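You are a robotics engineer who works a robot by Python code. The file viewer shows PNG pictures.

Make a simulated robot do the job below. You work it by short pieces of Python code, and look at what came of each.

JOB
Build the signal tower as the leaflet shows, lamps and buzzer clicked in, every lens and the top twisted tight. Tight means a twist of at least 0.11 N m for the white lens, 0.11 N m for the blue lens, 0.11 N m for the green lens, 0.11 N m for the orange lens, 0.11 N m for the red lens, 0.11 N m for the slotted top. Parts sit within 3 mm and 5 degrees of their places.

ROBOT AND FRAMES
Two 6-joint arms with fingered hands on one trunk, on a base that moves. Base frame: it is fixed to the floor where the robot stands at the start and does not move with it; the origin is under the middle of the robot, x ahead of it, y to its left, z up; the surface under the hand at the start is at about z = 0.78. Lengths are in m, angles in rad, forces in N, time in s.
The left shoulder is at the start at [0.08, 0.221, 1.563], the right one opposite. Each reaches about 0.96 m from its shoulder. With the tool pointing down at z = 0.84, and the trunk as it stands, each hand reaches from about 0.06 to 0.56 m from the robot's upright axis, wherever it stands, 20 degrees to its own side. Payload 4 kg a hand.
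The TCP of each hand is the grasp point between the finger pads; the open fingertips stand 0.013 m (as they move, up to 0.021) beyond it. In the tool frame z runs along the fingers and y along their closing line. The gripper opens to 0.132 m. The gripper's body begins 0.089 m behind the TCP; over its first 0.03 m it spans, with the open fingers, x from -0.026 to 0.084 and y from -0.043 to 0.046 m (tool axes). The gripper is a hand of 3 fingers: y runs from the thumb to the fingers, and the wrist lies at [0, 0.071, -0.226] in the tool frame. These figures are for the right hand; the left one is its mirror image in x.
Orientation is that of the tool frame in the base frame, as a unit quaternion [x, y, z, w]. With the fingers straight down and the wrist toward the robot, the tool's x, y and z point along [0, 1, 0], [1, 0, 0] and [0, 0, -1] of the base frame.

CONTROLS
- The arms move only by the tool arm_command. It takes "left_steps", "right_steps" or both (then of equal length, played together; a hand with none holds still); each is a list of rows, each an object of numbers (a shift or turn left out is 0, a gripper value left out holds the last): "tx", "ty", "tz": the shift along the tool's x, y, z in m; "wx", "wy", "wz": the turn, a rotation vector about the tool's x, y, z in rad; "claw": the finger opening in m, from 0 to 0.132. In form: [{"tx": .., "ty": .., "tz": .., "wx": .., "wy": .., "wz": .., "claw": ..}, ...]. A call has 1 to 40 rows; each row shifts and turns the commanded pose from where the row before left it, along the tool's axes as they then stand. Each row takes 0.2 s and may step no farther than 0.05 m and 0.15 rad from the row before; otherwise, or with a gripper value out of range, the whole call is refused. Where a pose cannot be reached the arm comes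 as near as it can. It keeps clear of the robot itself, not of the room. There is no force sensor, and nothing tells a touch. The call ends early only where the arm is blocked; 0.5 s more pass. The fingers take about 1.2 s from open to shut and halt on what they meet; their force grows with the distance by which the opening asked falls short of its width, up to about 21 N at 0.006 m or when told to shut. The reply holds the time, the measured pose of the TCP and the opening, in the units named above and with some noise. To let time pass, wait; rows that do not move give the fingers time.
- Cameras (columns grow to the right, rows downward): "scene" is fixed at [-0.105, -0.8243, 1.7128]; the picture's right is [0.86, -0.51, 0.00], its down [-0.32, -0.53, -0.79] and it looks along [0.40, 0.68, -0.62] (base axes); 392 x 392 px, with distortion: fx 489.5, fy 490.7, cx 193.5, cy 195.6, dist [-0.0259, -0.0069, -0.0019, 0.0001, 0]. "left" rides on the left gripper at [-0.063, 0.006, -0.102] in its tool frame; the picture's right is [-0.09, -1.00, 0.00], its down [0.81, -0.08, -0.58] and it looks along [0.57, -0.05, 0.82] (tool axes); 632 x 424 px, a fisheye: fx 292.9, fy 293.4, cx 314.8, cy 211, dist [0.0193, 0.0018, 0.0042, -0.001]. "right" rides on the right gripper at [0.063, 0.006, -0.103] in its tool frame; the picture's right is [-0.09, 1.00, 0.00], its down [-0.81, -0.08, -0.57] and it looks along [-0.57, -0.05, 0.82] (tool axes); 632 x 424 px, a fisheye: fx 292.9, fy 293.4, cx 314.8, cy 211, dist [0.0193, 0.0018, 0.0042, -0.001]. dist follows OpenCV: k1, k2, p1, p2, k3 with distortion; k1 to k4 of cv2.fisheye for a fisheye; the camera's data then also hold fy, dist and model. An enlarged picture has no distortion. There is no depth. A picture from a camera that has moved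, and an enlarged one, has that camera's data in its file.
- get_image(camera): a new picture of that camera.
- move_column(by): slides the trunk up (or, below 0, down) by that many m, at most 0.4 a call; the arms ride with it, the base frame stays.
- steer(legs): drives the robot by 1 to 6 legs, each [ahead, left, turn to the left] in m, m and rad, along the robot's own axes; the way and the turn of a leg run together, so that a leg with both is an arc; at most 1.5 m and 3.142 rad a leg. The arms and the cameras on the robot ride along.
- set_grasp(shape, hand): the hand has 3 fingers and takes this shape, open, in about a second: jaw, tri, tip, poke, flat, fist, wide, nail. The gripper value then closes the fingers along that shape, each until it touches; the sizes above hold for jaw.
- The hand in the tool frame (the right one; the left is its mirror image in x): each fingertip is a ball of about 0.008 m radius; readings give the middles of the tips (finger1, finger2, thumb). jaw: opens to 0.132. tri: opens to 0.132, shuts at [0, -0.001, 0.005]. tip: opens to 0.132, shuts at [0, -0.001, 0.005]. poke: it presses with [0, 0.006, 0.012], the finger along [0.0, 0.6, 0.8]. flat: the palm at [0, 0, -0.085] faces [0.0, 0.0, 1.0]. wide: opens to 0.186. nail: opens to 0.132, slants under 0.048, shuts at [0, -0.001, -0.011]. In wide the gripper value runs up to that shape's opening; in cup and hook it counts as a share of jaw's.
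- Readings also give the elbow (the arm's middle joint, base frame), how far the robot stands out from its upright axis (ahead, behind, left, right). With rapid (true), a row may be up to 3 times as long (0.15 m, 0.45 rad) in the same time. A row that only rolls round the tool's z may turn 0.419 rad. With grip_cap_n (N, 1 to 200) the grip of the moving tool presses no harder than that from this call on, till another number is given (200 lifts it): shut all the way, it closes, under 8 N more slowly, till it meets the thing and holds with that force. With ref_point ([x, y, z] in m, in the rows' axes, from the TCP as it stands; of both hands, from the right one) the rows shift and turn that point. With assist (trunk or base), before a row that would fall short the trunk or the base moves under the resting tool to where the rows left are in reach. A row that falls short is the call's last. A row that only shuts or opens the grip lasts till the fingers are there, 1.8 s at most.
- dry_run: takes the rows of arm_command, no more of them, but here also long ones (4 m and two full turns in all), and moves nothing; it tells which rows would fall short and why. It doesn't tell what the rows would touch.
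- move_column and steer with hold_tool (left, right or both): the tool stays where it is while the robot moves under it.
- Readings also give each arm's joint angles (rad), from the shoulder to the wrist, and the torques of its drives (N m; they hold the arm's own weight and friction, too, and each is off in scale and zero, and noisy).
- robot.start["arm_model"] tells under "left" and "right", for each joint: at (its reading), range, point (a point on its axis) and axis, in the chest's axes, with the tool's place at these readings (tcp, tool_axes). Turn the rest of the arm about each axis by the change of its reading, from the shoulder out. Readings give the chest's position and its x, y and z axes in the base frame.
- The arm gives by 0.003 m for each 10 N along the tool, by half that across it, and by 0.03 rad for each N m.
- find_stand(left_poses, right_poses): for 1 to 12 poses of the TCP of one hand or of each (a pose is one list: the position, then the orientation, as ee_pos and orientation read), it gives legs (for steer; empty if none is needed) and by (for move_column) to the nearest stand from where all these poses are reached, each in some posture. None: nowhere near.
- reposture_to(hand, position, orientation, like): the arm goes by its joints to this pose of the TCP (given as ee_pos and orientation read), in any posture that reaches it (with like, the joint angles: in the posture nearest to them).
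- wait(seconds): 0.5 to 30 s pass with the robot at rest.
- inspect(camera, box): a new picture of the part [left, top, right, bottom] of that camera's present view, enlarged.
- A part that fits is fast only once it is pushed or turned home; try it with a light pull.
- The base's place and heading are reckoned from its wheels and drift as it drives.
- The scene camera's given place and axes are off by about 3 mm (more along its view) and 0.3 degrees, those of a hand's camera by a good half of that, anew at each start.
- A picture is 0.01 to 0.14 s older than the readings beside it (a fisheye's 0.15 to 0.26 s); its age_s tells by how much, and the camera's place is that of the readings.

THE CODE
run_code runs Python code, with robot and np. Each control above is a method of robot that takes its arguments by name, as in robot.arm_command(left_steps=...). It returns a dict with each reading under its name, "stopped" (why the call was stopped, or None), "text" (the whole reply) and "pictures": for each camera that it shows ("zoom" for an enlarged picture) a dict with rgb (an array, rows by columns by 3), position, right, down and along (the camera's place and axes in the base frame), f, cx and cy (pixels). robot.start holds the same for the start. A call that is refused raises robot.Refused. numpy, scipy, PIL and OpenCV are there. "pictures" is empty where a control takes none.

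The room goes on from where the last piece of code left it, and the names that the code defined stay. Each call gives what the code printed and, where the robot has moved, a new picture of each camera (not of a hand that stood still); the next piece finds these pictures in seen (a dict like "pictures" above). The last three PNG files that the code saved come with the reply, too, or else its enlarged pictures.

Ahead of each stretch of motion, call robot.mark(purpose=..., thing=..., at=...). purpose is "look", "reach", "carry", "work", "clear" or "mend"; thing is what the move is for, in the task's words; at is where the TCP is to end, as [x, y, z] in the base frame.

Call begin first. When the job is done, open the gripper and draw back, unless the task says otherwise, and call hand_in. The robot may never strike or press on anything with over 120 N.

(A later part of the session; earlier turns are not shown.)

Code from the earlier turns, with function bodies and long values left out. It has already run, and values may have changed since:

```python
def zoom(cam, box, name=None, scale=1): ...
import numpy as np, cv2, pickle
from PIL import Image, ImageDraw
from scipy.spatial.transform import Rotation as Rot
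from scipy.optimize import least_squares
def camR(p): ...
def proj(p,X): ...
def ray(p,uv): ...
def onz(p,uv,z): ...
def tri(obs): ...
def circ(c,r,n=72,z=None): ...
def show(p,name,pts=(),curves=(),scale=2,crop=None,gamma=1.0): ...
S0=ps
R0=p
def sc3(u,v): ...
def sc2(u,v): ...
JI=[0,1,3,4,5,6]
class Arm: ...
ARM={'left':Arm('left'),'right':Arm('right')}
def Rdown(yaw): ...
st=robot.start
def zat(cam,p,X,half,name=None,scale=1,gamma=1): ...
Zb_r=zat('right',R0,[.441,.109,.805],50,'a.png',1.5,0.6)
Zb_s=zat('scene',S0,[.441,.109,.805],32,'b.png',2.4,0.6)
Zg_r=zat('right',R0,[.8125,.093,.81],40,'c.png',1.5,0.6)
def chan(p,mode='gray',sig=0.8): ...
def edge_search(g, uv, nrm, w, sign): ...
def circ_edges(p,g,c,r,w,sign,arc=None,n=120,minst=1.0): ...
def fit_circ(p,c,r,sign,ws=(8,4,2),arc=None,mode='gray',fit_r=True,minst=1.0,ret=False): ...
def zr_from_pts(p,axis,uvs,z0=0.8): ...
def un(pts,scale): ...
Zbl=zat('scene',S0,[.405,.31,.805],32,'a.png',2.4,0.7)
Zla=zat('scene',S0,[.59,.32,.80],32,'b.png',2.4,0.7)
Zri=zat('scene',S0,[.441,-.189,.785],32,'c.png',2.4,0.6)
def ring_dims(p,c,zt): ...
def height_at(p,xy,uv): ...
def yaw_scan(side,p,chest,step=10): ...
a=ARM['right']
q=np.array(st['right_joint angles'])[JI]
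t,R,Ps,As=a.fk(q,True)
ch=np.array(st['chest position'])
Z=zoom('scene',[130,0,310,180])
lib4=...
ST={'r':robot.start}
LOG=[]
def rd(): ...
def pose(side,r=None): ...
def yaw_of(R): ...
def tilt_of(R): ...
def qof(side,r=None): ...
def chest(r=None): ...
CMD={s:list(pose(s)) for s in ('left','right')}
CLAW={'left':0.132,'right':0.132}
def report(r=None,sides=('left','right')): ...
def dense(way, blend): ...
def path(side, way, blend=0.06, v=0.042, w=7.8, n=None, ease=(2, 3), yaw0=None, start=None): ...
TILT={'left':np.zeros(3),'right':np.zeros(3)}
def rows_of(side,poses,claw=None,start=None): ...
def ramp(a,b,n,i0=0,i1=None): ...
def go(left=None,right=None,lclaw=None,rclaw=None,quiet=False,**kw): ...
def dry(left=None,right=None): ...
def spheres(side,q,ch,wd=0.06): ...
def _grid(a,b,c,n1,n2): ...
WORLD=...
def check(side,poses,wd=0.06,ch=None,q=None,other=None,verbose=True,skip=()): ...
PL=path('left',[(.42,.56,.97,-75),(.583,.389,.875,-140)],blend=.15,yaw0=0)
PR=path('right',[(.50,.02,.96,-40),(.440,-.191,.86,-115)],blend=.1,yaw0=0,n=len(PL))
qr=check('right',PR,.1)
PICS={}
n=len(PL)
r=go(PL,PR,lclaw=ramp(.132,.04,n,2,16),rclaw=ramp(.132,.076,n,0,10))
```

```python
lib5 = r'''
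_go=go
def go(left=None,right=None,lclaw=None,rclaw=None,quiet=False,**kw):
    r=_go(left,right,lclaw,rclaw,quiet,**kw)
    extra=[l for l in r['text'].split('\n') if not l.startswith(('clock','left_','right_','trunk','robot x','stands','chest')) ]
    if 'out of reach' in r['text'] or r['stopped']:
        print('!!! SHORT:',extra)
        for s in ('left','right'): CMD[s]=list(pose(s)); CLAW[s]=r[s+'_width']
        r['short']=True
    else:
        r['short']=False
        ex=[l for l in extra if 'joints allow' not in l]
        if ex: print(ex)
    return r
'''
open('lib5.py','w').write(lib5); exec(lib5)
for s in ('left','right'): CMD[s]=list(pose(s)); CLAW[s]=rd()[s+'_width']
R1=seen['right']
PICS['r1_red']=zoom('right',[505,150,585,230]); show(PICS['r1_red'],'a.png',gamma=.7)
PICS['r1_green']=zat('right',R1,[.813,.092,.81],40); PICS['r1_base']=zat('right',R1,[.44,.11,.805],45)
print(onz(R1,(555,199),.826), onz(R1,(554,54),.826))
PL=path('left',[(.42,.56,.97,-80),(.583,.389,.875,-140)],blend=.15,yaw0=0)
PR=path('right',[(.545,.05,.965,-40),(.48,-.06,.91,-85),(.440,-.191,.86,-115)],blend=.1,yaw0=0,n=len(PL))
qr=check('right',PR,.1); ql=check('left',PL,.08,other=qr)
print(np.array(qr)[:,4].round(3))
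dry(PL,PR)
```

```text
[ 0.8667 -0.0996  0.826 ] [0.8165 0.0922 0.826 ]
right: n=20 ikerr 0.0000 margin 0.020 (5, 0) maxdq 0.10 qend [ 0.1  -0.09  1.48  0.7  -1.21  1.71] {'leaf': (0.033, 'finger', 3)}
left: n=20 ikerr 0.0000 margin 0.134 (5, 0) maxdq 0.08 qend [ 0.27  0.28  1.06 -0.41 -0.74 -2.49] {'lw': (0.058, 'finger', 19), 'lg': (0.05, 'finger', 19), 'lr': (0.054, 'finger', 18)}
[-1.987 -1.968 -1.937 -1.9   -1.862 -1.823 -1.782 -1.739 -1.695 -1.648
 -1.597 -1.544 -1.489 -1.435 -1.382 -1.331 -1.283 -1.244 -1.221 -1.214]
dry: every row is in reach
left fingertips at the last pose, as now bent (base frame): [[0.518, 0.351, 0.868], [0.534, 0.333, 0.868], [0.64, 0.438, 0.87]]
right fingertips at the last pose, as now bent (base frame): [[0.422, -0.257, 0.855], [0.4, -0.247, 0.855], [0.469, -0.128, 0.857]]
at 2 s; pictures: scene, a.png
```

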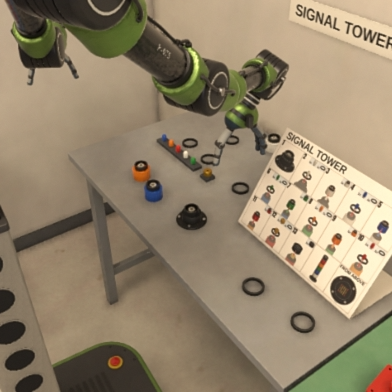

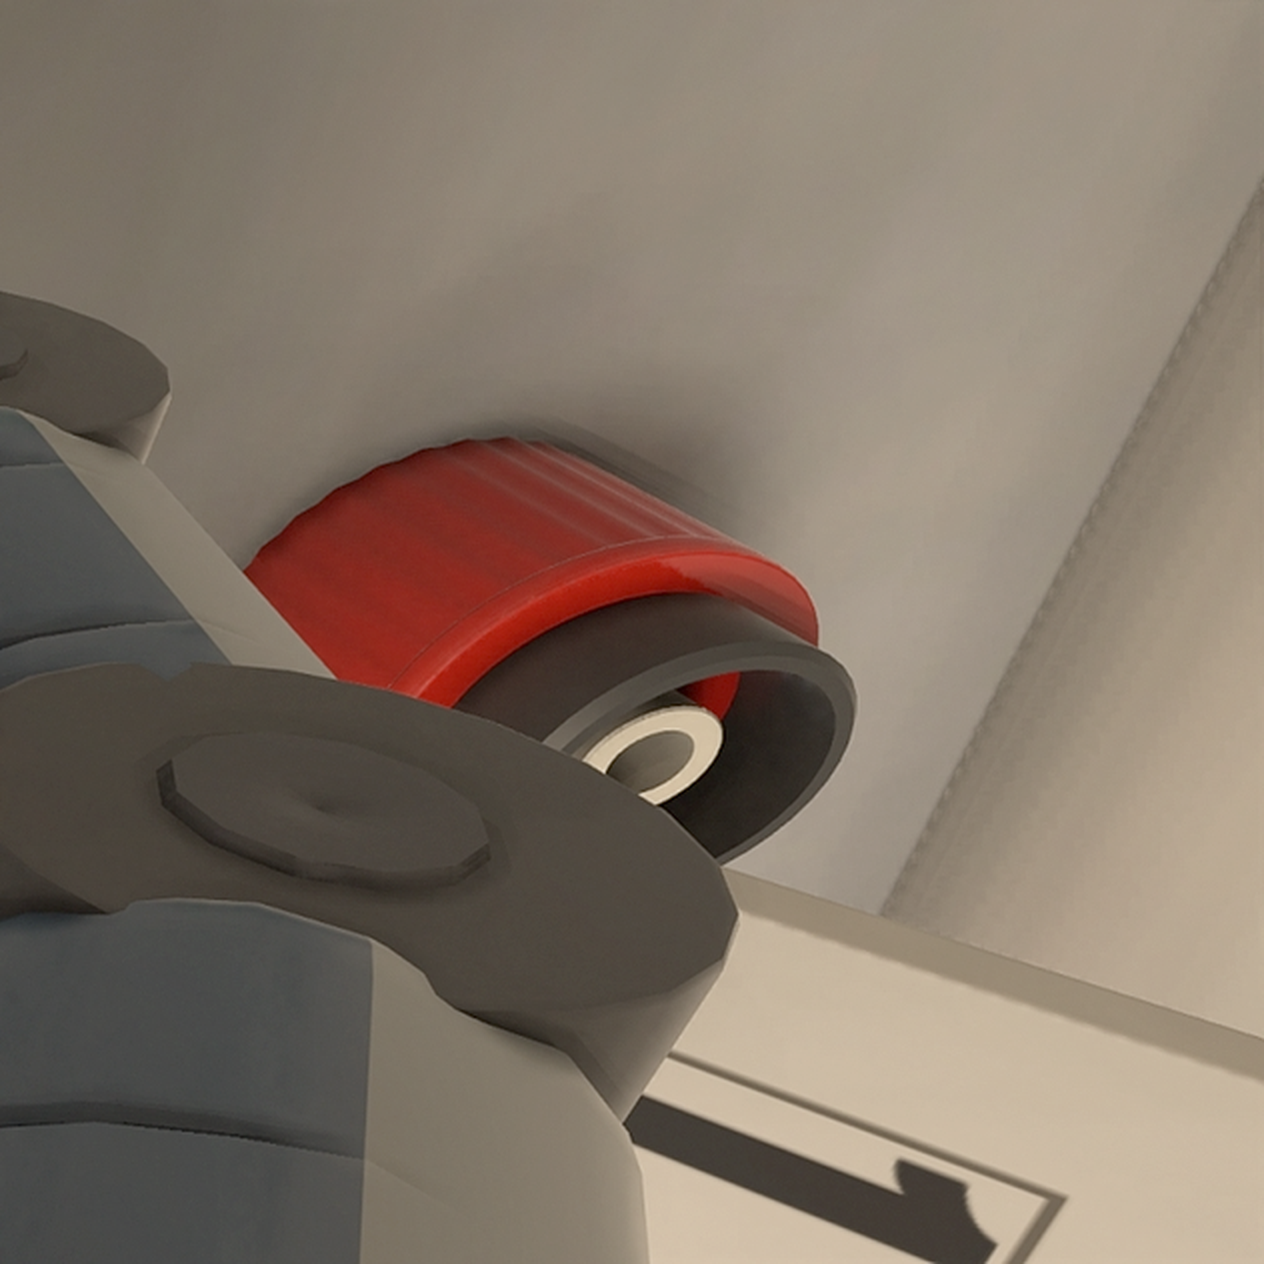

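```python
WORLD['cyl']['red']=(.867,-.0996,.831,.028); WORLD['cyl']['green']=(.8165,.092,.831,.028)
robot.mark(purpose='reach',thing='white lamp (left hand) and first ring (right hand)',at=[.583,.389,.81])
n=len(PL)
r=go(PL,PR,lclaw=ramp(.132,.04,n,2,16),rclaw=ramp(.121,.076,n,0,8))
```

```text
t 7.2 stopped None chest [0.0029, 0.0005, 1.564] base [-0.0035, -0.0006, 0.004]
 left: p [0.581  0.3895 0.8745] yaw -140.1 tilt [0.05 0.1 ] w 0.0398 | meas-cmd mm [-2.   0.5 -0.5] rot deg [ 0.1  -0.05 -0.05]
    tips [[-0.0119, 0.0281, 0.0044], [0.0121, 0.028, 0.0055], [-0.0002, -0.0292, 0.0042]] q [ 0.269  0.269  1.086 -0.407 -0.742 -2.496] tq [ 0.66 18.43  8.98 -0.34  0.39  0.06]
 right: p [ 0.4396 -0.1924  0.8611] yaw -115.0 tilt [-0.02 -0.11] w 0.0765 | meas-cmd mm [-0.4 -1.4  1.1] rot deg [-0.11  0.02  0.04]
    tips [[0.012, 0.0459, 0.006], [-0.0119, 0.0458, 0.0062], [0.0001, -0.0472, 0.0041]] q [ 0.106 -0.101  1.492  0.703 -1.223  1.709] tq [ 1.31  5.57  8.44  0.49 -0.07 -0.05]
at 7 s; pictures: scene, right, left
```

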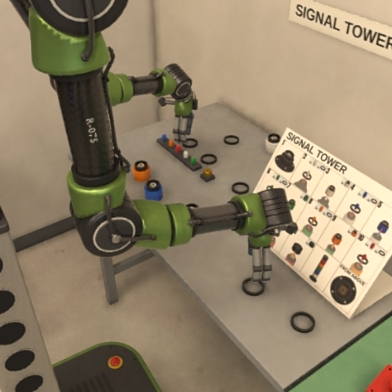

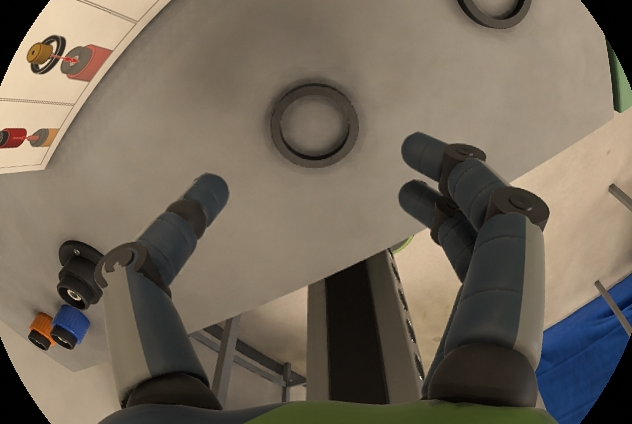

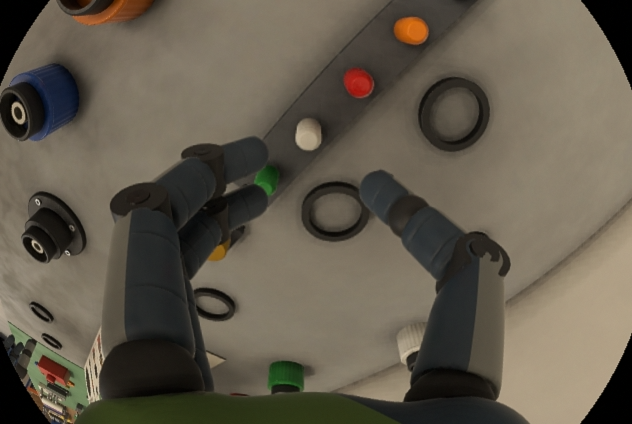

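```python
L2=seen['left']; R2=seen['right']; S2=seen['scene']; RD2=rd()
def zpx(cam,u,v,half):
    W,H=(392,392) if cam=='scene' else (632,424)
    l=int(round(min(max(u-half,0),W-2*half))); t=int(round(min(max(v-half,0),H-2*half)))
    return zoom(cam,[l,t,l+2*half,t+2*half])
PICS['l2_lamp']=zpx('left',308,134,50); PICS['l2_r1']=zpx('left',454,113,50); PICS['l2_r2']=zpx('left',336,211,50); PICS['l2_r4']=zpx('left',214,304,40)
PICS['l2_base']=zpx('left',50,232,40); PICS['l2_blue']=zpx('left',40,105,40); PICS['l2_lamps']=zpx('left',385,57,55)
PICS['r2_rA']=zpx('right',314,125,55); PICS['r2_base']=zpx('right',78,280,40); PICS['r2_lens']=zpx('right',58,325,35)
PICS['s2_left']=zpx('scene',190,130,40); PICS['s2_white']=zpx('scene',255,140,35)
def mosaic(keys,name,cols=3,size=420,gamma=.75):
    ims=[Image.fromarray((255*((PICS[k] if isinstance(k,str) else k)['rgb']/255.)**gamma).astype(np.uint8)).resize((size,size),Image.LANCZOS) for k in keys]
    rows=(len(ims)+cols-1)//cols; M=Image.new('RGB',(cols*size,rows*size))
    for i,im in enumerate(ims): M.paste(im,((i%cols)*size,(i//cols)*size))
    M.save(name)
mosaic(['l2_lamp','l2_r1','l2_r2','l2_r4','l2_base','l2_blue','l2_lamps','r2_rA','r2_base'],'a.png')
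show(PICS['s2_left'],'b.png',scale=2.4,gamma=.8); show(PICS['s2_white'],'c.png',scale=2,gamma=.8)
```

```text
at 7 s; pictures: a.png, b.png, c.png
```

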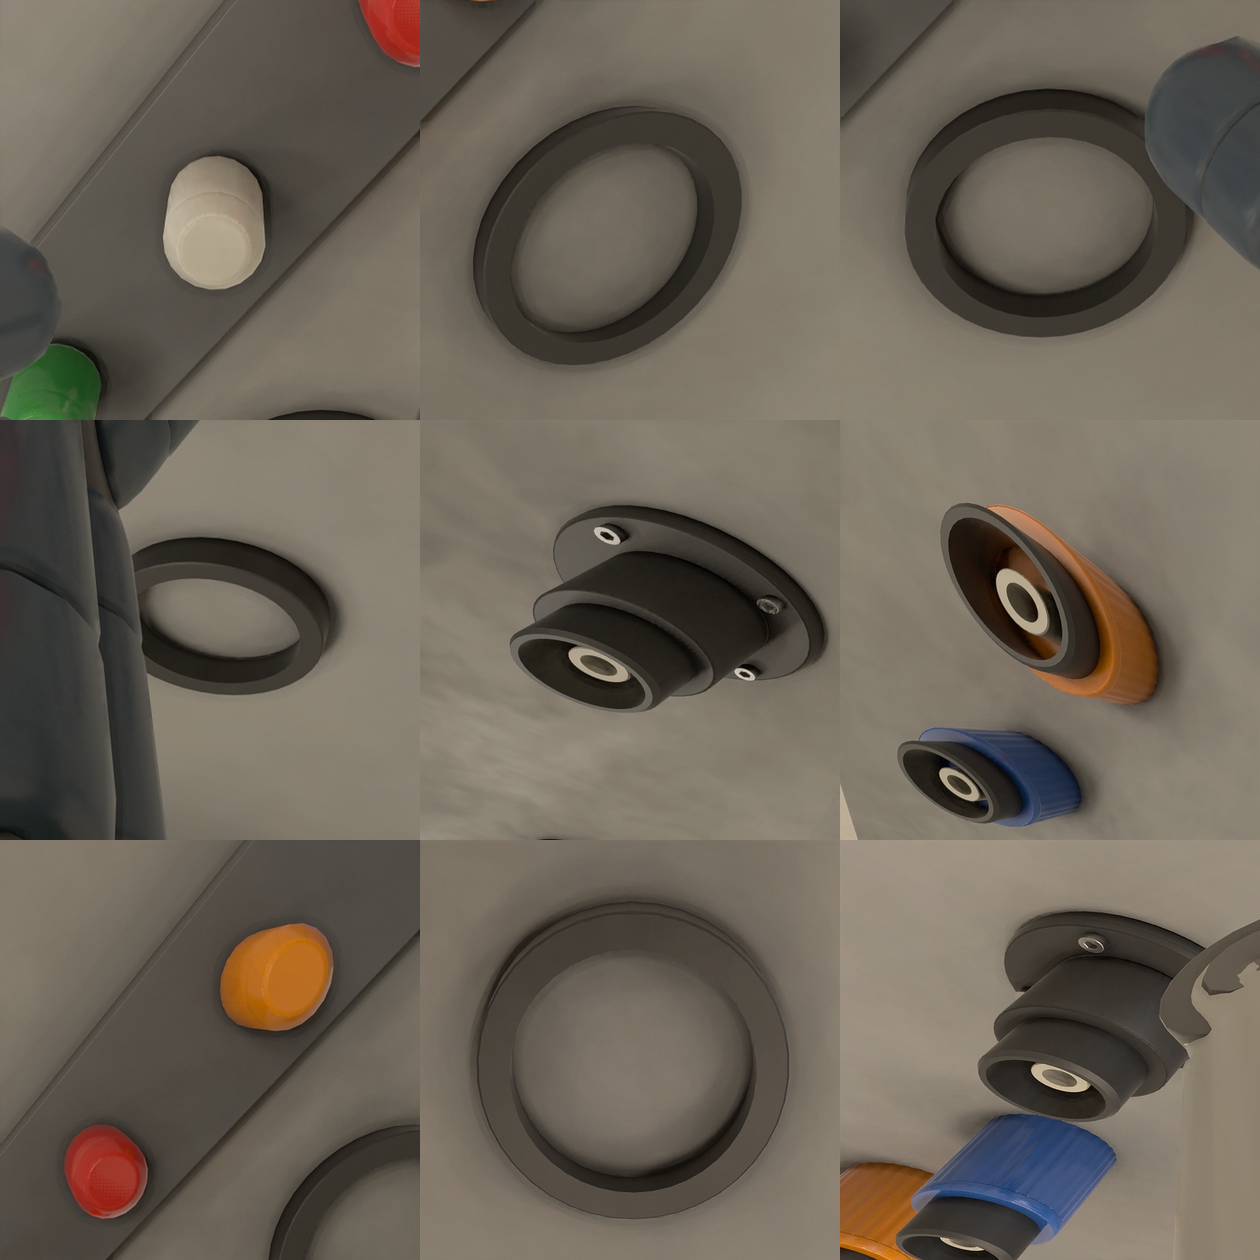

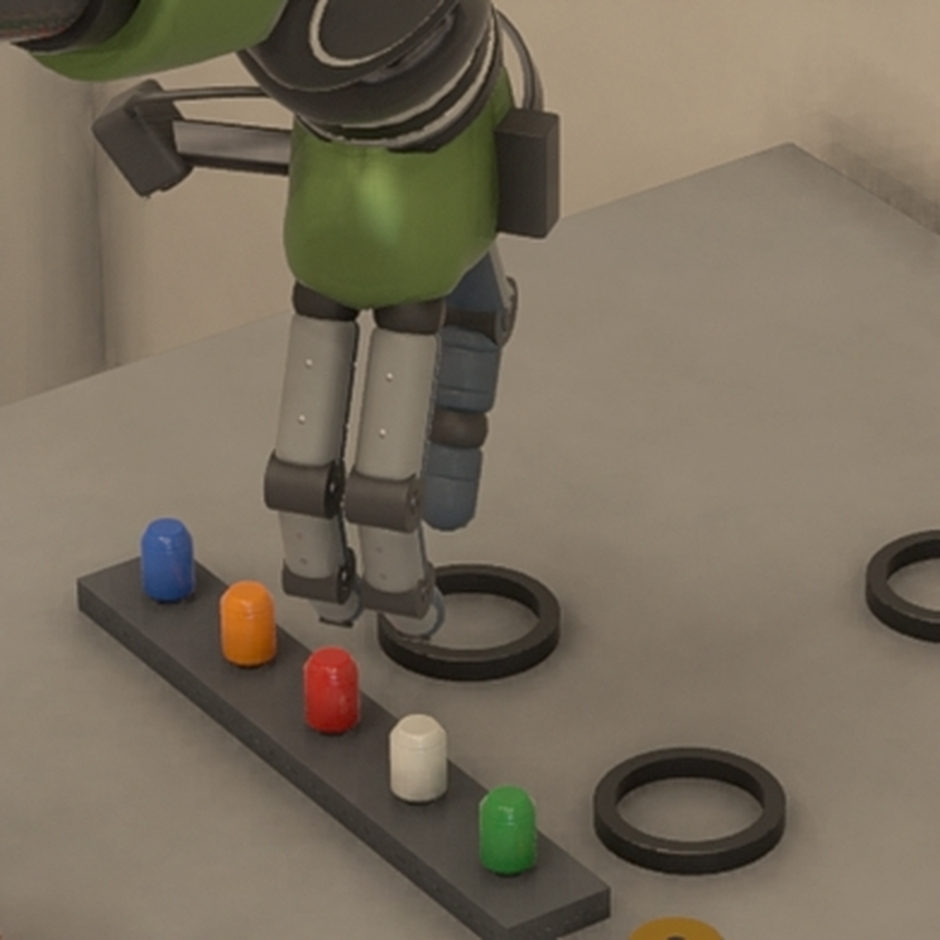

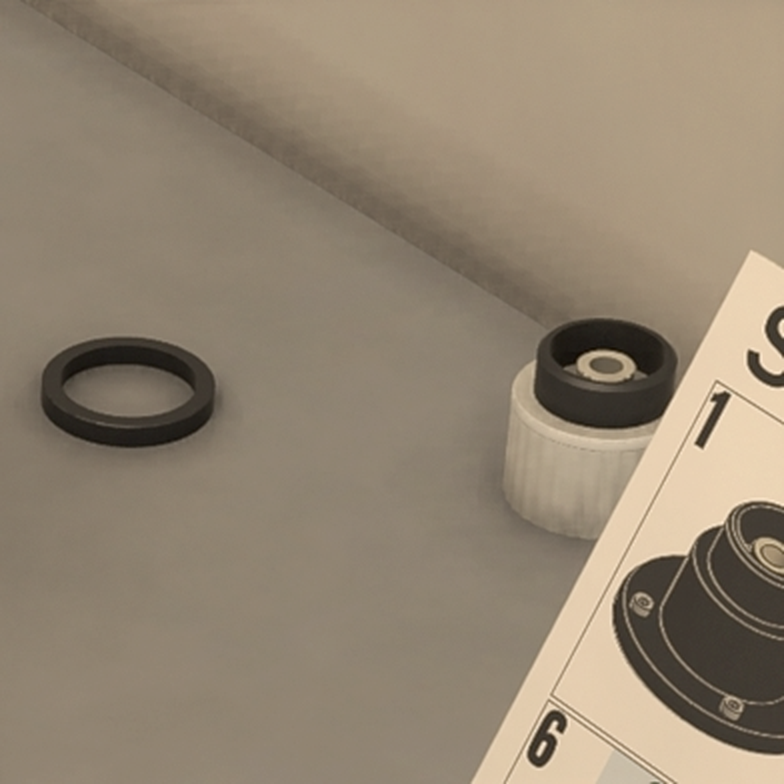

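```python
lib6 = r'''
from scipy.spatial import ConvexHull
def Rtilt(a): return Rot.from_rotvec([-a[1],a[0],0]).as_matrix()   # axis leans by a[0] toward +x, a[1] toward +y
RING=[(.0074,.0279,1,(180,75)),(.0003,.0279,1,(0,75)),(.0077,.0221,-1,(0,65)),(0.,.0221,-1,(180,65))]
SOCK=[(0,.00875,-1,(180,110)),(0,.0053,1,None)]
def fit_model(p,c,model,ws=(10,5,2.5,2),mode='gray',free='xyz',minst=0.8,tilt=(0,0),mask=None,fs=0.12):
    g=chan(p,mode); v=np.r_[np.array(c,float),np.array(tilt,float)]
    idx=[i for i,k in enumerate('xyzab') if k in free]
    o=np.array(p['position'])
    for w in ws:
        E=[]
        Rt=Rtilt(v[3:]); pl=dict(p); pl['position']=Rt.T@(o-v[:3])
        for k in ('right','down','along'): pl[k]=Rt.T@np.array(p[k])
        for dz,r,sg,arc in model:
            e=circ_edges(pl,g,[0,0,dz],r,w,sg,arc,n=80,minst=minst)
            if mask is not None and len(e): e=e[mask(e)]
            E.append(e)
        D=[ray(p,e) if len(e) else np.zeros((0,3)) for e in E]
        if sum(map(len,E))<12: return None
        def f(x):
            u=v.copy(); u[idx]=x; Rt=Rtilt(u[3:]); oo=Rt.T@(o-u[:3]); out=[]
            for d,(dz,r,sg,arc) in zip(D,model):
                dd=d@Rt; X=oo+dd*((dz-oo[2])/dd[:,2])[:,None]; out.append(np.hypot(X[:,0],X[:,1])-r)
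            return np.concatenate(out)*1000
        s=least_squares(f,v[idx],loss='cauchy',f_scale=fs*max(1,w/3),x_scale=np.array([1e-3,1e-3,1e-3,.03,.03])[idx]); v[idx]=s.x
    return dict(c=v[:3].copy(),tilt=v[3:].copy(),q=float(np.median(np.abs(s.fun))),n=len(s.fun),E=E,inl=float((np.abs(s.fun)<.3).mean()))
LAMP=[(0.0002,.0074),(.0010,.008),(.0165,.008),(.0200,.0052)]
def hull(p,v,prof,n=48):
    Rt=Rtilt(v[3:]); P=np.vstack([circ([0,0,z],r,n) for z,r in prof])@Rt.T+v[:3]
    uv=proj(p,P); return uv,ConvexHull(uv)
def chroma(a): return a.max(2)-a.min(2)
def fit_sil(p,c,prof,mode='gray',sign=-1,ws=(14,7,3,2.5),free='xyz',tilt=(0,0),minst=1.5,mask=None):
    g=chan(p,mode); v=np.r_[np.array(c,float),np.array(tilt,float)]; idx=[i for i,k in enumerate('xyzab') if k in free]
    for w in ws:
        uv,H=hull(p,v,prof); V=uv[H.vertices]; V=np.vstack([V,V[:1]]); s=np.r_[0,np.cumsum(np.linalg.norm(np.diff(V,axis=0),axis=1))]
        t=np.linspace(0,s[-1],160,endpoint=False); I=lambda t:np.stack([np.interp(t%s[-1],s,V[:,k]) for k in (0,1)],1)
        P=I(t); T=I(t+2)-I(t-2); T/=np.linalg.norm(T,axis=1)[:,None]; N=np.stack([T[:,1],-T[:,0]],1)
        N*=np.sign((N*(P-P.mean(0))).sum(1))[:,None]
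        e,st,ok=edge_search(g,P,N,w,sign); e=e[ok&(st>minst)]
        if mask is not None: e=e[mask(e)]
        if len(e)<12: return None
        def f(x):
            u=v.copy(); u[idx]=x; _,H=hull(p,u,prof); return (e@H.equations[:,:2].T+H.equations[:,2]).max(1)
        r=least_squares(f,v[idx],loss='cauchy',f_scale=max(.6,w/5),x_scale=np.array([1e-3,1e-3,1e-3,.03,.03])[idx],diff_step=None); v[idx]=r.x
    return dict(c=v[:3].copy(),tilt=v[3:].copy(),q=float(np.median(np.abs(r.fun))),n=len(e),E=[e],inl=float((np.abs(r.fun)<1.5).mean()))
def overlay(p,fit,model=None,prof=None,gamma=.75):
    im=Image.fromarray((255*(p['rgb']/255.)**gamma).astype(np.uint8)); d=ImageDraw.Draw(im)
    if fit is not None:
        for e in fit['E']:
            for u,v in e: d.point((round(u),round(v)),fill=(255,0,255))
        Rt=Rtilt(fit['tilt'])
        for m in (model or prof):
            for u,v in proj(p,circ([0,0,m[0]],m[1],40)@Rt.T+fit['c']): d.ellipse([u-1,v-1,u+1,v+1],fill=(0,255,255))
    return dict(rgb=(255*(np.array(im)/255.)**(1/.75)).astype(np.uint8))
# ---------- bundle adjustment
OBS=[]   # dict(cam, shot, lm, kind, pc (point in nominal camera axes), o, Rc)
def add_obs(cam,shot,lm,kind,p,c,srange=0.01,stand=0):
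    Rc=camR(p); o=np.array(p['position'],float)
    OBS[:]=[x for x in OBS if not (x['cam']==cam and x['shot']==shot and x['lm']==lm)]
    OBS.append(dict(cam=cam,shot=shot,lm=lm,kind=kind,pc=Rc.T@(c-o),o=o,Rc=Rc,sr=srange,stand=stand))
HK=dict(ring=(0,1e-5),base=(.040,.0005),lens=(.0458,.0005),lamp=(.0105,.0005))
CAL={c:np.zeros(6) for c in ('scene','left','right')}; LM={}; STAND={0:np.zeros(3)}
def standT(s):
    x,y,a=s; return Rot.from_rotvec([0,0,a]).as_matrix(),np.array([x,y,0])
def ba(verbose=True,st=.0003,sr=.001):
    cams=['scene','left','right']; lms=sorted({o['lm'] for o in OBS}); kinds=sorted({o['kind'] for o in OBS}); shots=sorted({(o['cam'],o['shot']) for o in OBS if o['cam']!='scene'})
    stands=sorted({o['stand'] for o in OBS}-{0})
    x0=[]; I={}
    def add(k,v): I[k]=slice(len(x0),len(x0)+len(v)); x0.extend(v)
    for c in cams: add(c,list(CAL[c]))
    add('zt',[.78])
    for k in kinds: add(('h',k),[HK[k][0]]); add(('s',k),[0])
    for l in lms:
        o=[o for o in OBS if o['lm']==l][0]; add(('lm',l),list((o['o']+o['Rc']@o['pc'])[:2]))
    for s in shots: add(s,[0]*6)
    for s in stands: add(('stand',s),[0]*3)
    def res(x,det=False):
        out=[]; D=[]
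        for o in OBS:
            d=x[I[o['cam']]].copy()
            if o['cam']!='scene': d=d+x[I[(o['cam'],o['shot'])]]
            X=np.r_[x[I[('lm',o['lm'])]],x[I['zt']][0]+x[I[('h',o['kind'])]][0]]
            if o['stand'] and o['cam']!='scene':
                Rs,ts=standT(x[I[('stand',o['stand'])]]); X=Rs@X+ts
            pc=o['Rc'].T@(X-o['o'])-d[:3]; pc=pc-np.cross(d[3:],pc)+.5*np.cross(d[3:],np.cross(d[3:],pc))
            rm=np.linalg.norm(o['pc']); rp=np.linalg.norm(pc); e=np.cross(o['pc']/rm,pc/rp)
            sd=np.hypot(.00012/rm,.0002 if o['cam']=='scene' else .0004)
            er=rm/rp-1-x[I[('s',o['kind'])]][0]
            out+=list(e/sd)+[er/o['sr']]; D.append((o['cam'],o['shot'],o['lm'],round(np.linalg.norm(e)*rm*1000,2),round(er*100,2)))
        if det: return D
        for c in cams: out+=list(x[I[c]]/(np.array([.003,.003,.005,.005,.005,.005]) if c=='scene' else np.array([.0015,.0015,.0025,.003,.003,.003])))
        for s in shots: out+=list(x[I[s]]/np.array([st]*3+[sr]*3))
        for s in stands: out+=list(x[I[('stand',s)]]/.02)
        for k in kinds: out+=[(x[I[('h',k)]][0]-HK[k][0])/HK[k][1],x[I[('s',k)]][0]/.01]
        out.append((x[I['zt']][0]-.78)/.005)
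        return np.array(out)
    s=least_squares(res,np.array(x0),x_scale=1e-3,loss='soft_l1',f_scale=2.0); x=s.x
    sig=np.sqrt(np.diag(np.linalg.inv(s.jac.T@s.jac)))
    for c in cams: CAL[c]=x[I[c]]
    zt=x[I['zt']][0]; LM['zt']=zt
    for l in lms:
        k=[o for o in OBS if o['lm']==l][0]['kind']; LM[l]=np.r_[x[I[('lm',l)]],zt+x[I[('h',k)]][0]]
    for q in stands: STAND[q]=x[I[('stand',q)]]
    LM['shots']={q:x[I[q]] for q in shots}
    if verbose:
        print('cost',round(s.cost,1),'zt',round(zt,4),'+-',round(sig[I['zt']][0]*1000,2))
        for c in cams: print(c,(CAL[c]*1000).round(1),'+-',(sig[I[c]]*1000).round(1))
        print({k:(round(x[I[('h',k)]][0],4),round(x[I[('s',k)]][0]*100,2)) for k in kinds},{q:STAND[q] for q in stands})
        if verbose>1:
            for l in lms: print(l,LM[l],(sig[I[('lm',l)]]*1000).round(1))
            print(res(x,True))
            for q in shots: print(q,(x[I[q]]*1000).round(1))
def cal(p,cam):
    d=CAL[cam]; Rc=camR(p); q=dict(p); q['position']=np.array(p['position'])+Rc@d[:3]
    R=Rc@Rot.from_rotvec(d[3:]).as_matrix(); q['right'],q['down'],q['along']=R.T; return q
'''
open('lib6.py','w').write(lib6); exec(lib6)
def mos_uv(i,u,v,p,size=420,cols=3): 
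    k=p['rgb'].shape[0]/size; return ((u-(i%cols)*size)*k,(v-(i//cols)*size)*k)
OV=[]
def obs(cam,shot,lm,kind,key,c0,model=None,sr=None,stand=0,**kw):
    p=PICS[key]
    if kind=='lamp':
        f=fit_sil(p,c0,LAMP,**kw); OV.append(overlay(p,f,prof=LAMP))
    else:
        model=model or (RING if kind=='ring' else SOCK); f=fit_model(p,c0,model,**kw); OV.append(overlay(p,f,model))
    if f is None: print(key,lm,'FAILED'); return
    print(key,lm,f['c'],'q %.3f n %d inl %.2f'%(f['q'],f['n'],f['inl']))
    add_obs(cam,shot,lm,kind,p,f['c'],srange=sr or (0.004 if kind=='ring' and cam!='scene' else 0.015),stand=stand); return f
P=PICS
obs('scene',0,'base','base','s_base',onz(P['s_base'],un([(492,412)],2.4),.82),ws=(4,2.5,2))
obs('scene',0,'blue','lens','s_bl',onz(P['s_bl'],un([(543,521)],2.4),.826),ws=(4,2.5,2))
obs('scene',0,'orange','lens','s_bl',onz(P['s_bl'],un([(367,237)],2.4),.826),ws=(4,2.5,2))
obs('scene',0,'white','lens','s2_white',onz(P['s2_white'],un([(605,365)],2),.826),ws=(4,2.5,2))
obs('scene',0,'rA','ring','s_rA',onz(P['s_rA'],un([(503,490)],2.4),.784)-[0,0,.004])
obs('scene',0,'rB','ring','s_rB',onz(P['s_rB'],(200,190),.784)-[0,0,.004])
obs('scene',0,'r4','ring','s_r4',onz(P['s_r4'],(192,190),.784)-[0,0,.004],ws=(5,2.5,2))
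obs('scene',0,'r1','ring','s_la',onz(P['s_la'],un([(381,161)],2.4),.784)-[0,0,.004],ws=(5,2.5,2))
obs('scene',0,'r2','ring','s2_left',onz(P['s2_left'],un([(690,809)],2.4),.784)-[0,0,.004],ws=(4,2.5,2))
obs('scene',0,'r3','ring','s2_white',onz(P['s2_white'],un([(129,391)],2),.784)-[0,0,.004],ws=(4,2.5,2))
obs('scene',0,'lw','lamp','s_la',onz(P['s_la'],un([(318,366)],2.4),.7905),ws=(5,3,2),sr=.03)
for nm,uv in dict(lo=(105,195),lr=(211,279),lg=(431,456)).items(): obs('scene',0,nm,'lamp','s_la',onz(P['s_la'],un([uv],2.4),.7905),ws=(5,3,2),mode=chroma,sr=.03)
obs('scene',0,'lb','lamp','s2_left',onz(P['s2_left'],un([(167,586)],2.4),.7905),ws=(5,3,2),mode=chroma,sr=.03)
mosaic(OV,'a.png',cols=4,size=390); OV=[]
obs('right',0,'base','base','r0_base',onz(P['r0_base'],un([(473,551)],1.5),.82),ws=(6,3,2))
obs('right',0,'green','lens','r0_green',onz(P['r0_green'],un([(474,559)],1.5),.826),ws=(6,3,2))
obs('right',0,'rA','ring','r0_rA',[.44,-.191,.78],ws=(20,10,5,2.5,2))
obs('right',0,'rB','ring','r0_rB',[.473,-.345,.78],ws=(20,10,5,2.5,2))
obs('right',0,'r4','ring','r0_r4',[.65,.155,.78],ws=(20,10,5,2.5,2))
obs('right',1,'red','lens','r1_red',onz(P['r1_red'],un([(650,760)],2),.826),ws=(8,4,2))
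obs('right',1,'green','lens','r1_green',[.8165,.092,.826],ws=(8,4,2))
obs('right',1,'base','base','r1_base',[.4385,.111,.82],ws=(10,6,4,2))
obs('right',2,'rA','ring','r2_rA',onz(P['r2_rA'],mos_uv(7,633,1062,P['r2_rA']),.784)-[0,0,.004],ws=(15,8,4,2))
obs('right',2,'base','base','r2_base',onz(P['r2_base'],mos_uv(8,1061,1077,P['r2_base']),.82),ws=(6,3,2))
mosaic(OV,'b.png',cols=4,size=390); OV=[]
obs('left',2,'r1','ring','l2_r1',onz(P['l2_r1'],mos_uv(1,607,236,P['l2_r1']),.784)-[0,0,.004],ws=(15,8,4,2))
obs('left',2,'r2','ring','l2_r2',onz(P['l2_r2'],mos_uv(2,1050,214,P['l2_r2']),.784)-[0,0,.004],ws=(15,8,4,2))
obs('left',2,'r4','ring','l2_r4',onz(P['l2_r4'],mos_uv(3,222,615,P['l2_r4']),.784)-[0,0,.004],ws=(15,8,4,2))
obs('left',2,'base','base','l2_base',onz(P['l2_base'],mos_uv(4,598,664,P['l2_base']),.82),ws=(6,3,2))
obs('left',2,'orange','lens','l2_blue',onz(P['l2_blue'],mos_uv(5,1022,602,P['l2_blue']),.826),ws=(6,3,2))
obs('left',2,'blue','lens','l2_blue',onz(P['l2_blue'],mos_uv(5,959,784,P['l2_blue']),.826),ws=(6,3,2))
obs('left',2,'lw','lamp','l2_lamp',onz(P['l2_lamp'],mos_uv(0,213,246,P['l2_lamp']),.8105)-[0,0,.02])
obs('left',2,'lr','lamp','l2_lamps',onz(P['l2_lamps'],mos_uv(6,116,1180,P['l2_lamps']),.8105)-[0,0,.02],mode=chroma)
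obs('left',2,'lo','lamp','l2_lamps',onz(P['l2_lamps'],mos_uv(6,297,975,P['l2_lamps']),.8105)-[0,0,.02],mode=chroma)
mosaic(OV,'c.png',cols=3,size=500); OV=[]
ba(2)
```

```text
s_base base [0.4442 0.1067 0.8206] q 0.100 n 160 inl 0.97
s_bl blue [0.4004 0.262  0.8251] q 0.004 n 160 inl 0.96
s_bl orange [0.4141 0.3729 0.8264] q 0.026 n 160 inl 1.00
s2_white white [0.8834 0.2859 0.8275] q 0.020 n 160 inl 0.97
s_rA rA [ 0.4431 -0.1963  0.7824] q 0.164 n 320 inl 0.62
s_rB rB [ 0.4746 -0.3457  0.7862] q 0.138 n 317 inl 0.75
s_r4 r4 [0.6505 0.1539 0.7812] q 0.256 n 320 inl 0.54
s_la r1 [0.6476 0.4614 0.7834] q 0.306 n 320 inl 0.49
s2_left r2 [0.6501 0.3397 0.7837] q 0.269 n 320 inl 0.59
s2_white r3 [0.7762 0.3884 0.7943] q 0.256 n 320 inl 0.65
s_la lw [0.5645 0.3473 0.8205] q 0.497 n 160 inl 1.00
s_la lo [0.5845 0.4847 0.7843] q 0.309 n 153 inl 0.85
s_la lr [0.5696 0.4061 0.8092] q 0.544 n 160 inl 1.00
s_la lg [0.6083 0.3719 0.7664] q 0.160 n 135 inl 0.94
s2_left lb [0.6368 0.6401 0.7085] q 0.105 n 136 inl 0.95
r0_base base [0.4374 0.1108 0.8206] q 0.056 n 160 inl 1.00
r0_green green [0.818  0.0917 0.825 ] q 0.069 n 155 inl 0.99
r0_rA rA [ 0.4369 -0.1886  0.7818] q 0.082 n 195 inl 0.94
r0_rB rB [ 0.4702 -0.3339  0.7818] q 0.098 n 187 inl 0.87
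r0_r4 r4 [0.6496 0.1577 0.7841] q 0.082 n 79 inl 0.97
r1_red red [ 0.8673 -0.1049  0.8222] q 0.057 n 113 inl 0.98
r1_green green [0.8192 0.0923 0.8256] q 0.070 n 159 inl 0.99
r1_base base [0.4388 0.112  0.8209] q 0.051 n 157 inl 1.00
r2_rA rA [ 0.4399 -0.1931  0.78  ] q 0.065 n 194 inl 1.00
r2_base base [0.4413 0.1081 0.8211] q 0.053 n 156 inl 0.99
l2_r1 r1 [0.6454 0.4692 0.778 ] q 0.029 n 180 inl 0.99
l2_r2 r2 [0.6473 0.3476 0.7787] q 0.047 n 207 inl 1.00
l2_r4 r4 [0.6433 0.1612 0.781 ] q 0.092 n 171 inl 0.94
l2_base base [0.4385 0.1098 0.8183] q 0.052 n 155 inl 1.00
l2_blue orange [0.4101 0.3774 0.8243] q 0.042 n 157 inl 1.00
l2_blue blue [0.395  0.2645 0.8245] q 0.007 n 160 inl 1.00
l2_lamp lw [0.5789 0.3864 0.7945] q 0.659 n 147 inl 0.89
l2_lamps lr [0.5762 0.4304 0.7927] q 0.469 n 160 inl 1.00
l2_lamps lo [0.5733 0.4753 0.791 ] q 0.233 n 114 inl 0.96
cost 76.8 zt 0.7809 +- 1.64
scene [-4.8  1.7 -3.4  1.8  0.   2.5] +- [2.7 2.  3.3 1.3 1.9 2.3]
left [ 2.8  1.5 -2.8 -4.3 -0.8 -0.9] +- [1.4 1.2 1.5 2.2 2.1 1.9]
right [ -0.4  -2.2   1.5 -11.1   4.6  -5.7] +- [0.7 1.2 1.4 2.1 2.3 2.5]
{'base': (np.float64(0.0406), np.float64(0.17)), 'lamp': (np.float64(0.0128), np.float64(-0.43)), 'lens': (np.float64(0.0457), np.float64(0.19)), 'ring': (np.float64(-0.0), np.float64(-0.5))} {}
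base [0.4393 0.1084 0.8215] [0.6 0.5]
blue [0.396  0.2646 0.8265] [0.8 1. ]
green [0.8148 0.0926 0.8265] [1.5 1. ]
lb [0.572  0.5217 0.7937] [1.4 1.7]
lg [0.5852 0.3419 0.7937] [1.1 1.3]
lo [0.5756 0.477  0.7937] [1.2 1.4]
lr [0.579  0.432  0.7937] [1.1 1.3]
lw [0.5822 0.3869 0.7937] [1.  1.2]
orange [0.4115 0.3787 0.8265] [1.  1.2]
r1 [0.6479 0.4708 0.7809] [1.3 1.4]
r2 [0.6505 0.3484 0.7809] [1.1 1.1]
r3 [0.7873 0.4106 0.7809] [1.5 1.7]
r4 [0.6486 0.1564 0.7809] [0.9 0.8]
rA [ 0.4394 -0.1931  0.7809] [0.6 0.6]
rB [ 0.4731 -0.3413  0.7809] [0.9 1. ]
red [ 0.8627 -0.1005  0.8265] [1.9 1.5]
white [0.8827 0.2906 0.8265] [1.8 1.9]
[('scene', 0, 'base', np.float64(0.71), np.float64(-0.31)), ('scene', 0, 'blue', np.float64(0.31), np.float64(-0.36)), ('scene', 0, 'orange', np.float64(0.44), np.float64(-0.6)), ('scene', 0, 'white', np.float64(0.0), np.float64(-0.61)), ('scene', 0, 'rA', np.float64(0.17), np.float64(0.12)), ('scene', 0, 'rB', np.float64(0.16), np.float64(-0.25)), ('scene', 0, 'r4', np.float64(1.35), np.float64(0.19)), ('scene', 0, 'r1', np.float64(0.41), np.float64(-0.18)), ('scene', 0, 'r2', np.float64(0.47), np.float64(-0.19)), ('scene', 0, 'r3', np.float64(0.01), np.float64(-1.28)), ('scene', 0, 'lw', np.float64(0.26), np.float64(-2.81)), ('scene', 0, 'lo', np.float64(0.04), np.float64(1.06)), ('scene', 0, 'lr', np.float64(0.22), np.float64(-1.6)), ('scene', 0, 'lg', np.float64(0.0), np.float64(3.05)), ('scene', 0, 'lb', np.float64(0.01), np.float64(9.27)), ('right', 0, 'base', np.float64(0.25), np.float64(1.14)), ('right', 0, 'green', np.float64(0.16), np.float64(1.2)), ('right', 0, 'rA', np.float64(0.39), np.float64(0.1)), ('right', 0, 'rB', np.float64(0.15), np.float64(-0.46)), ('right', 0, 'r4', np.float64(0.66), np.float64(0.48)), ('right', 1, 'red', np.float64(0.01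), np.float64(1.7)), ('right', 1, 'green', np.float64(0.15), np.float64(1.28)), ('right', 1, 'base', np.float64(0.15), np.float64(0.86)), ('right', 2, 'rA', np.float64(0.13), np.float64(1.62)), ('right', 2, 'base', np.float64(0.21), np.float64(-0.19)), ('left', 2, 'r1', np.float64(0.05), np.float64(0.26)), ('left', 2, 'r2', np.float64(0.04), np.float64(-0.35)), ('left', 2, 'r4', np.float64(0.45), np.float64(-1.83)), ('left', 2, 'base', np.float64(0.66), np.float64(-1.09)), ('left', 2, 'orange', np.float64(0.04), np.float64(-0.78)), ('left', 2, 'blue', np.float64(0.1), np.float64(-1.1)), ('left', 2, 'lw', np.float64(0.03), np.float64(-1.86)), ('left', 2, 'lr', np.float64(0.03), np.float64(-0.8)), ('left', 2, 'lo', np.float64(0.01), np.float64(0.23))]
('left', 2) [ 0.1  0.1 -0.  -0.4 -0.1 -0.1]
('right', 0) [ 0.  -0.4  0.1  0.7  1.5 -0.4]
('right', 1) [-0.1  0.1  0.3 -0.9  0.1 -1.7]
('right', 2) [ 0.   0.2 -0.4 -0.5 -1.   1.6]
at 7 s; pictures: a.png, b.png, c.png
```

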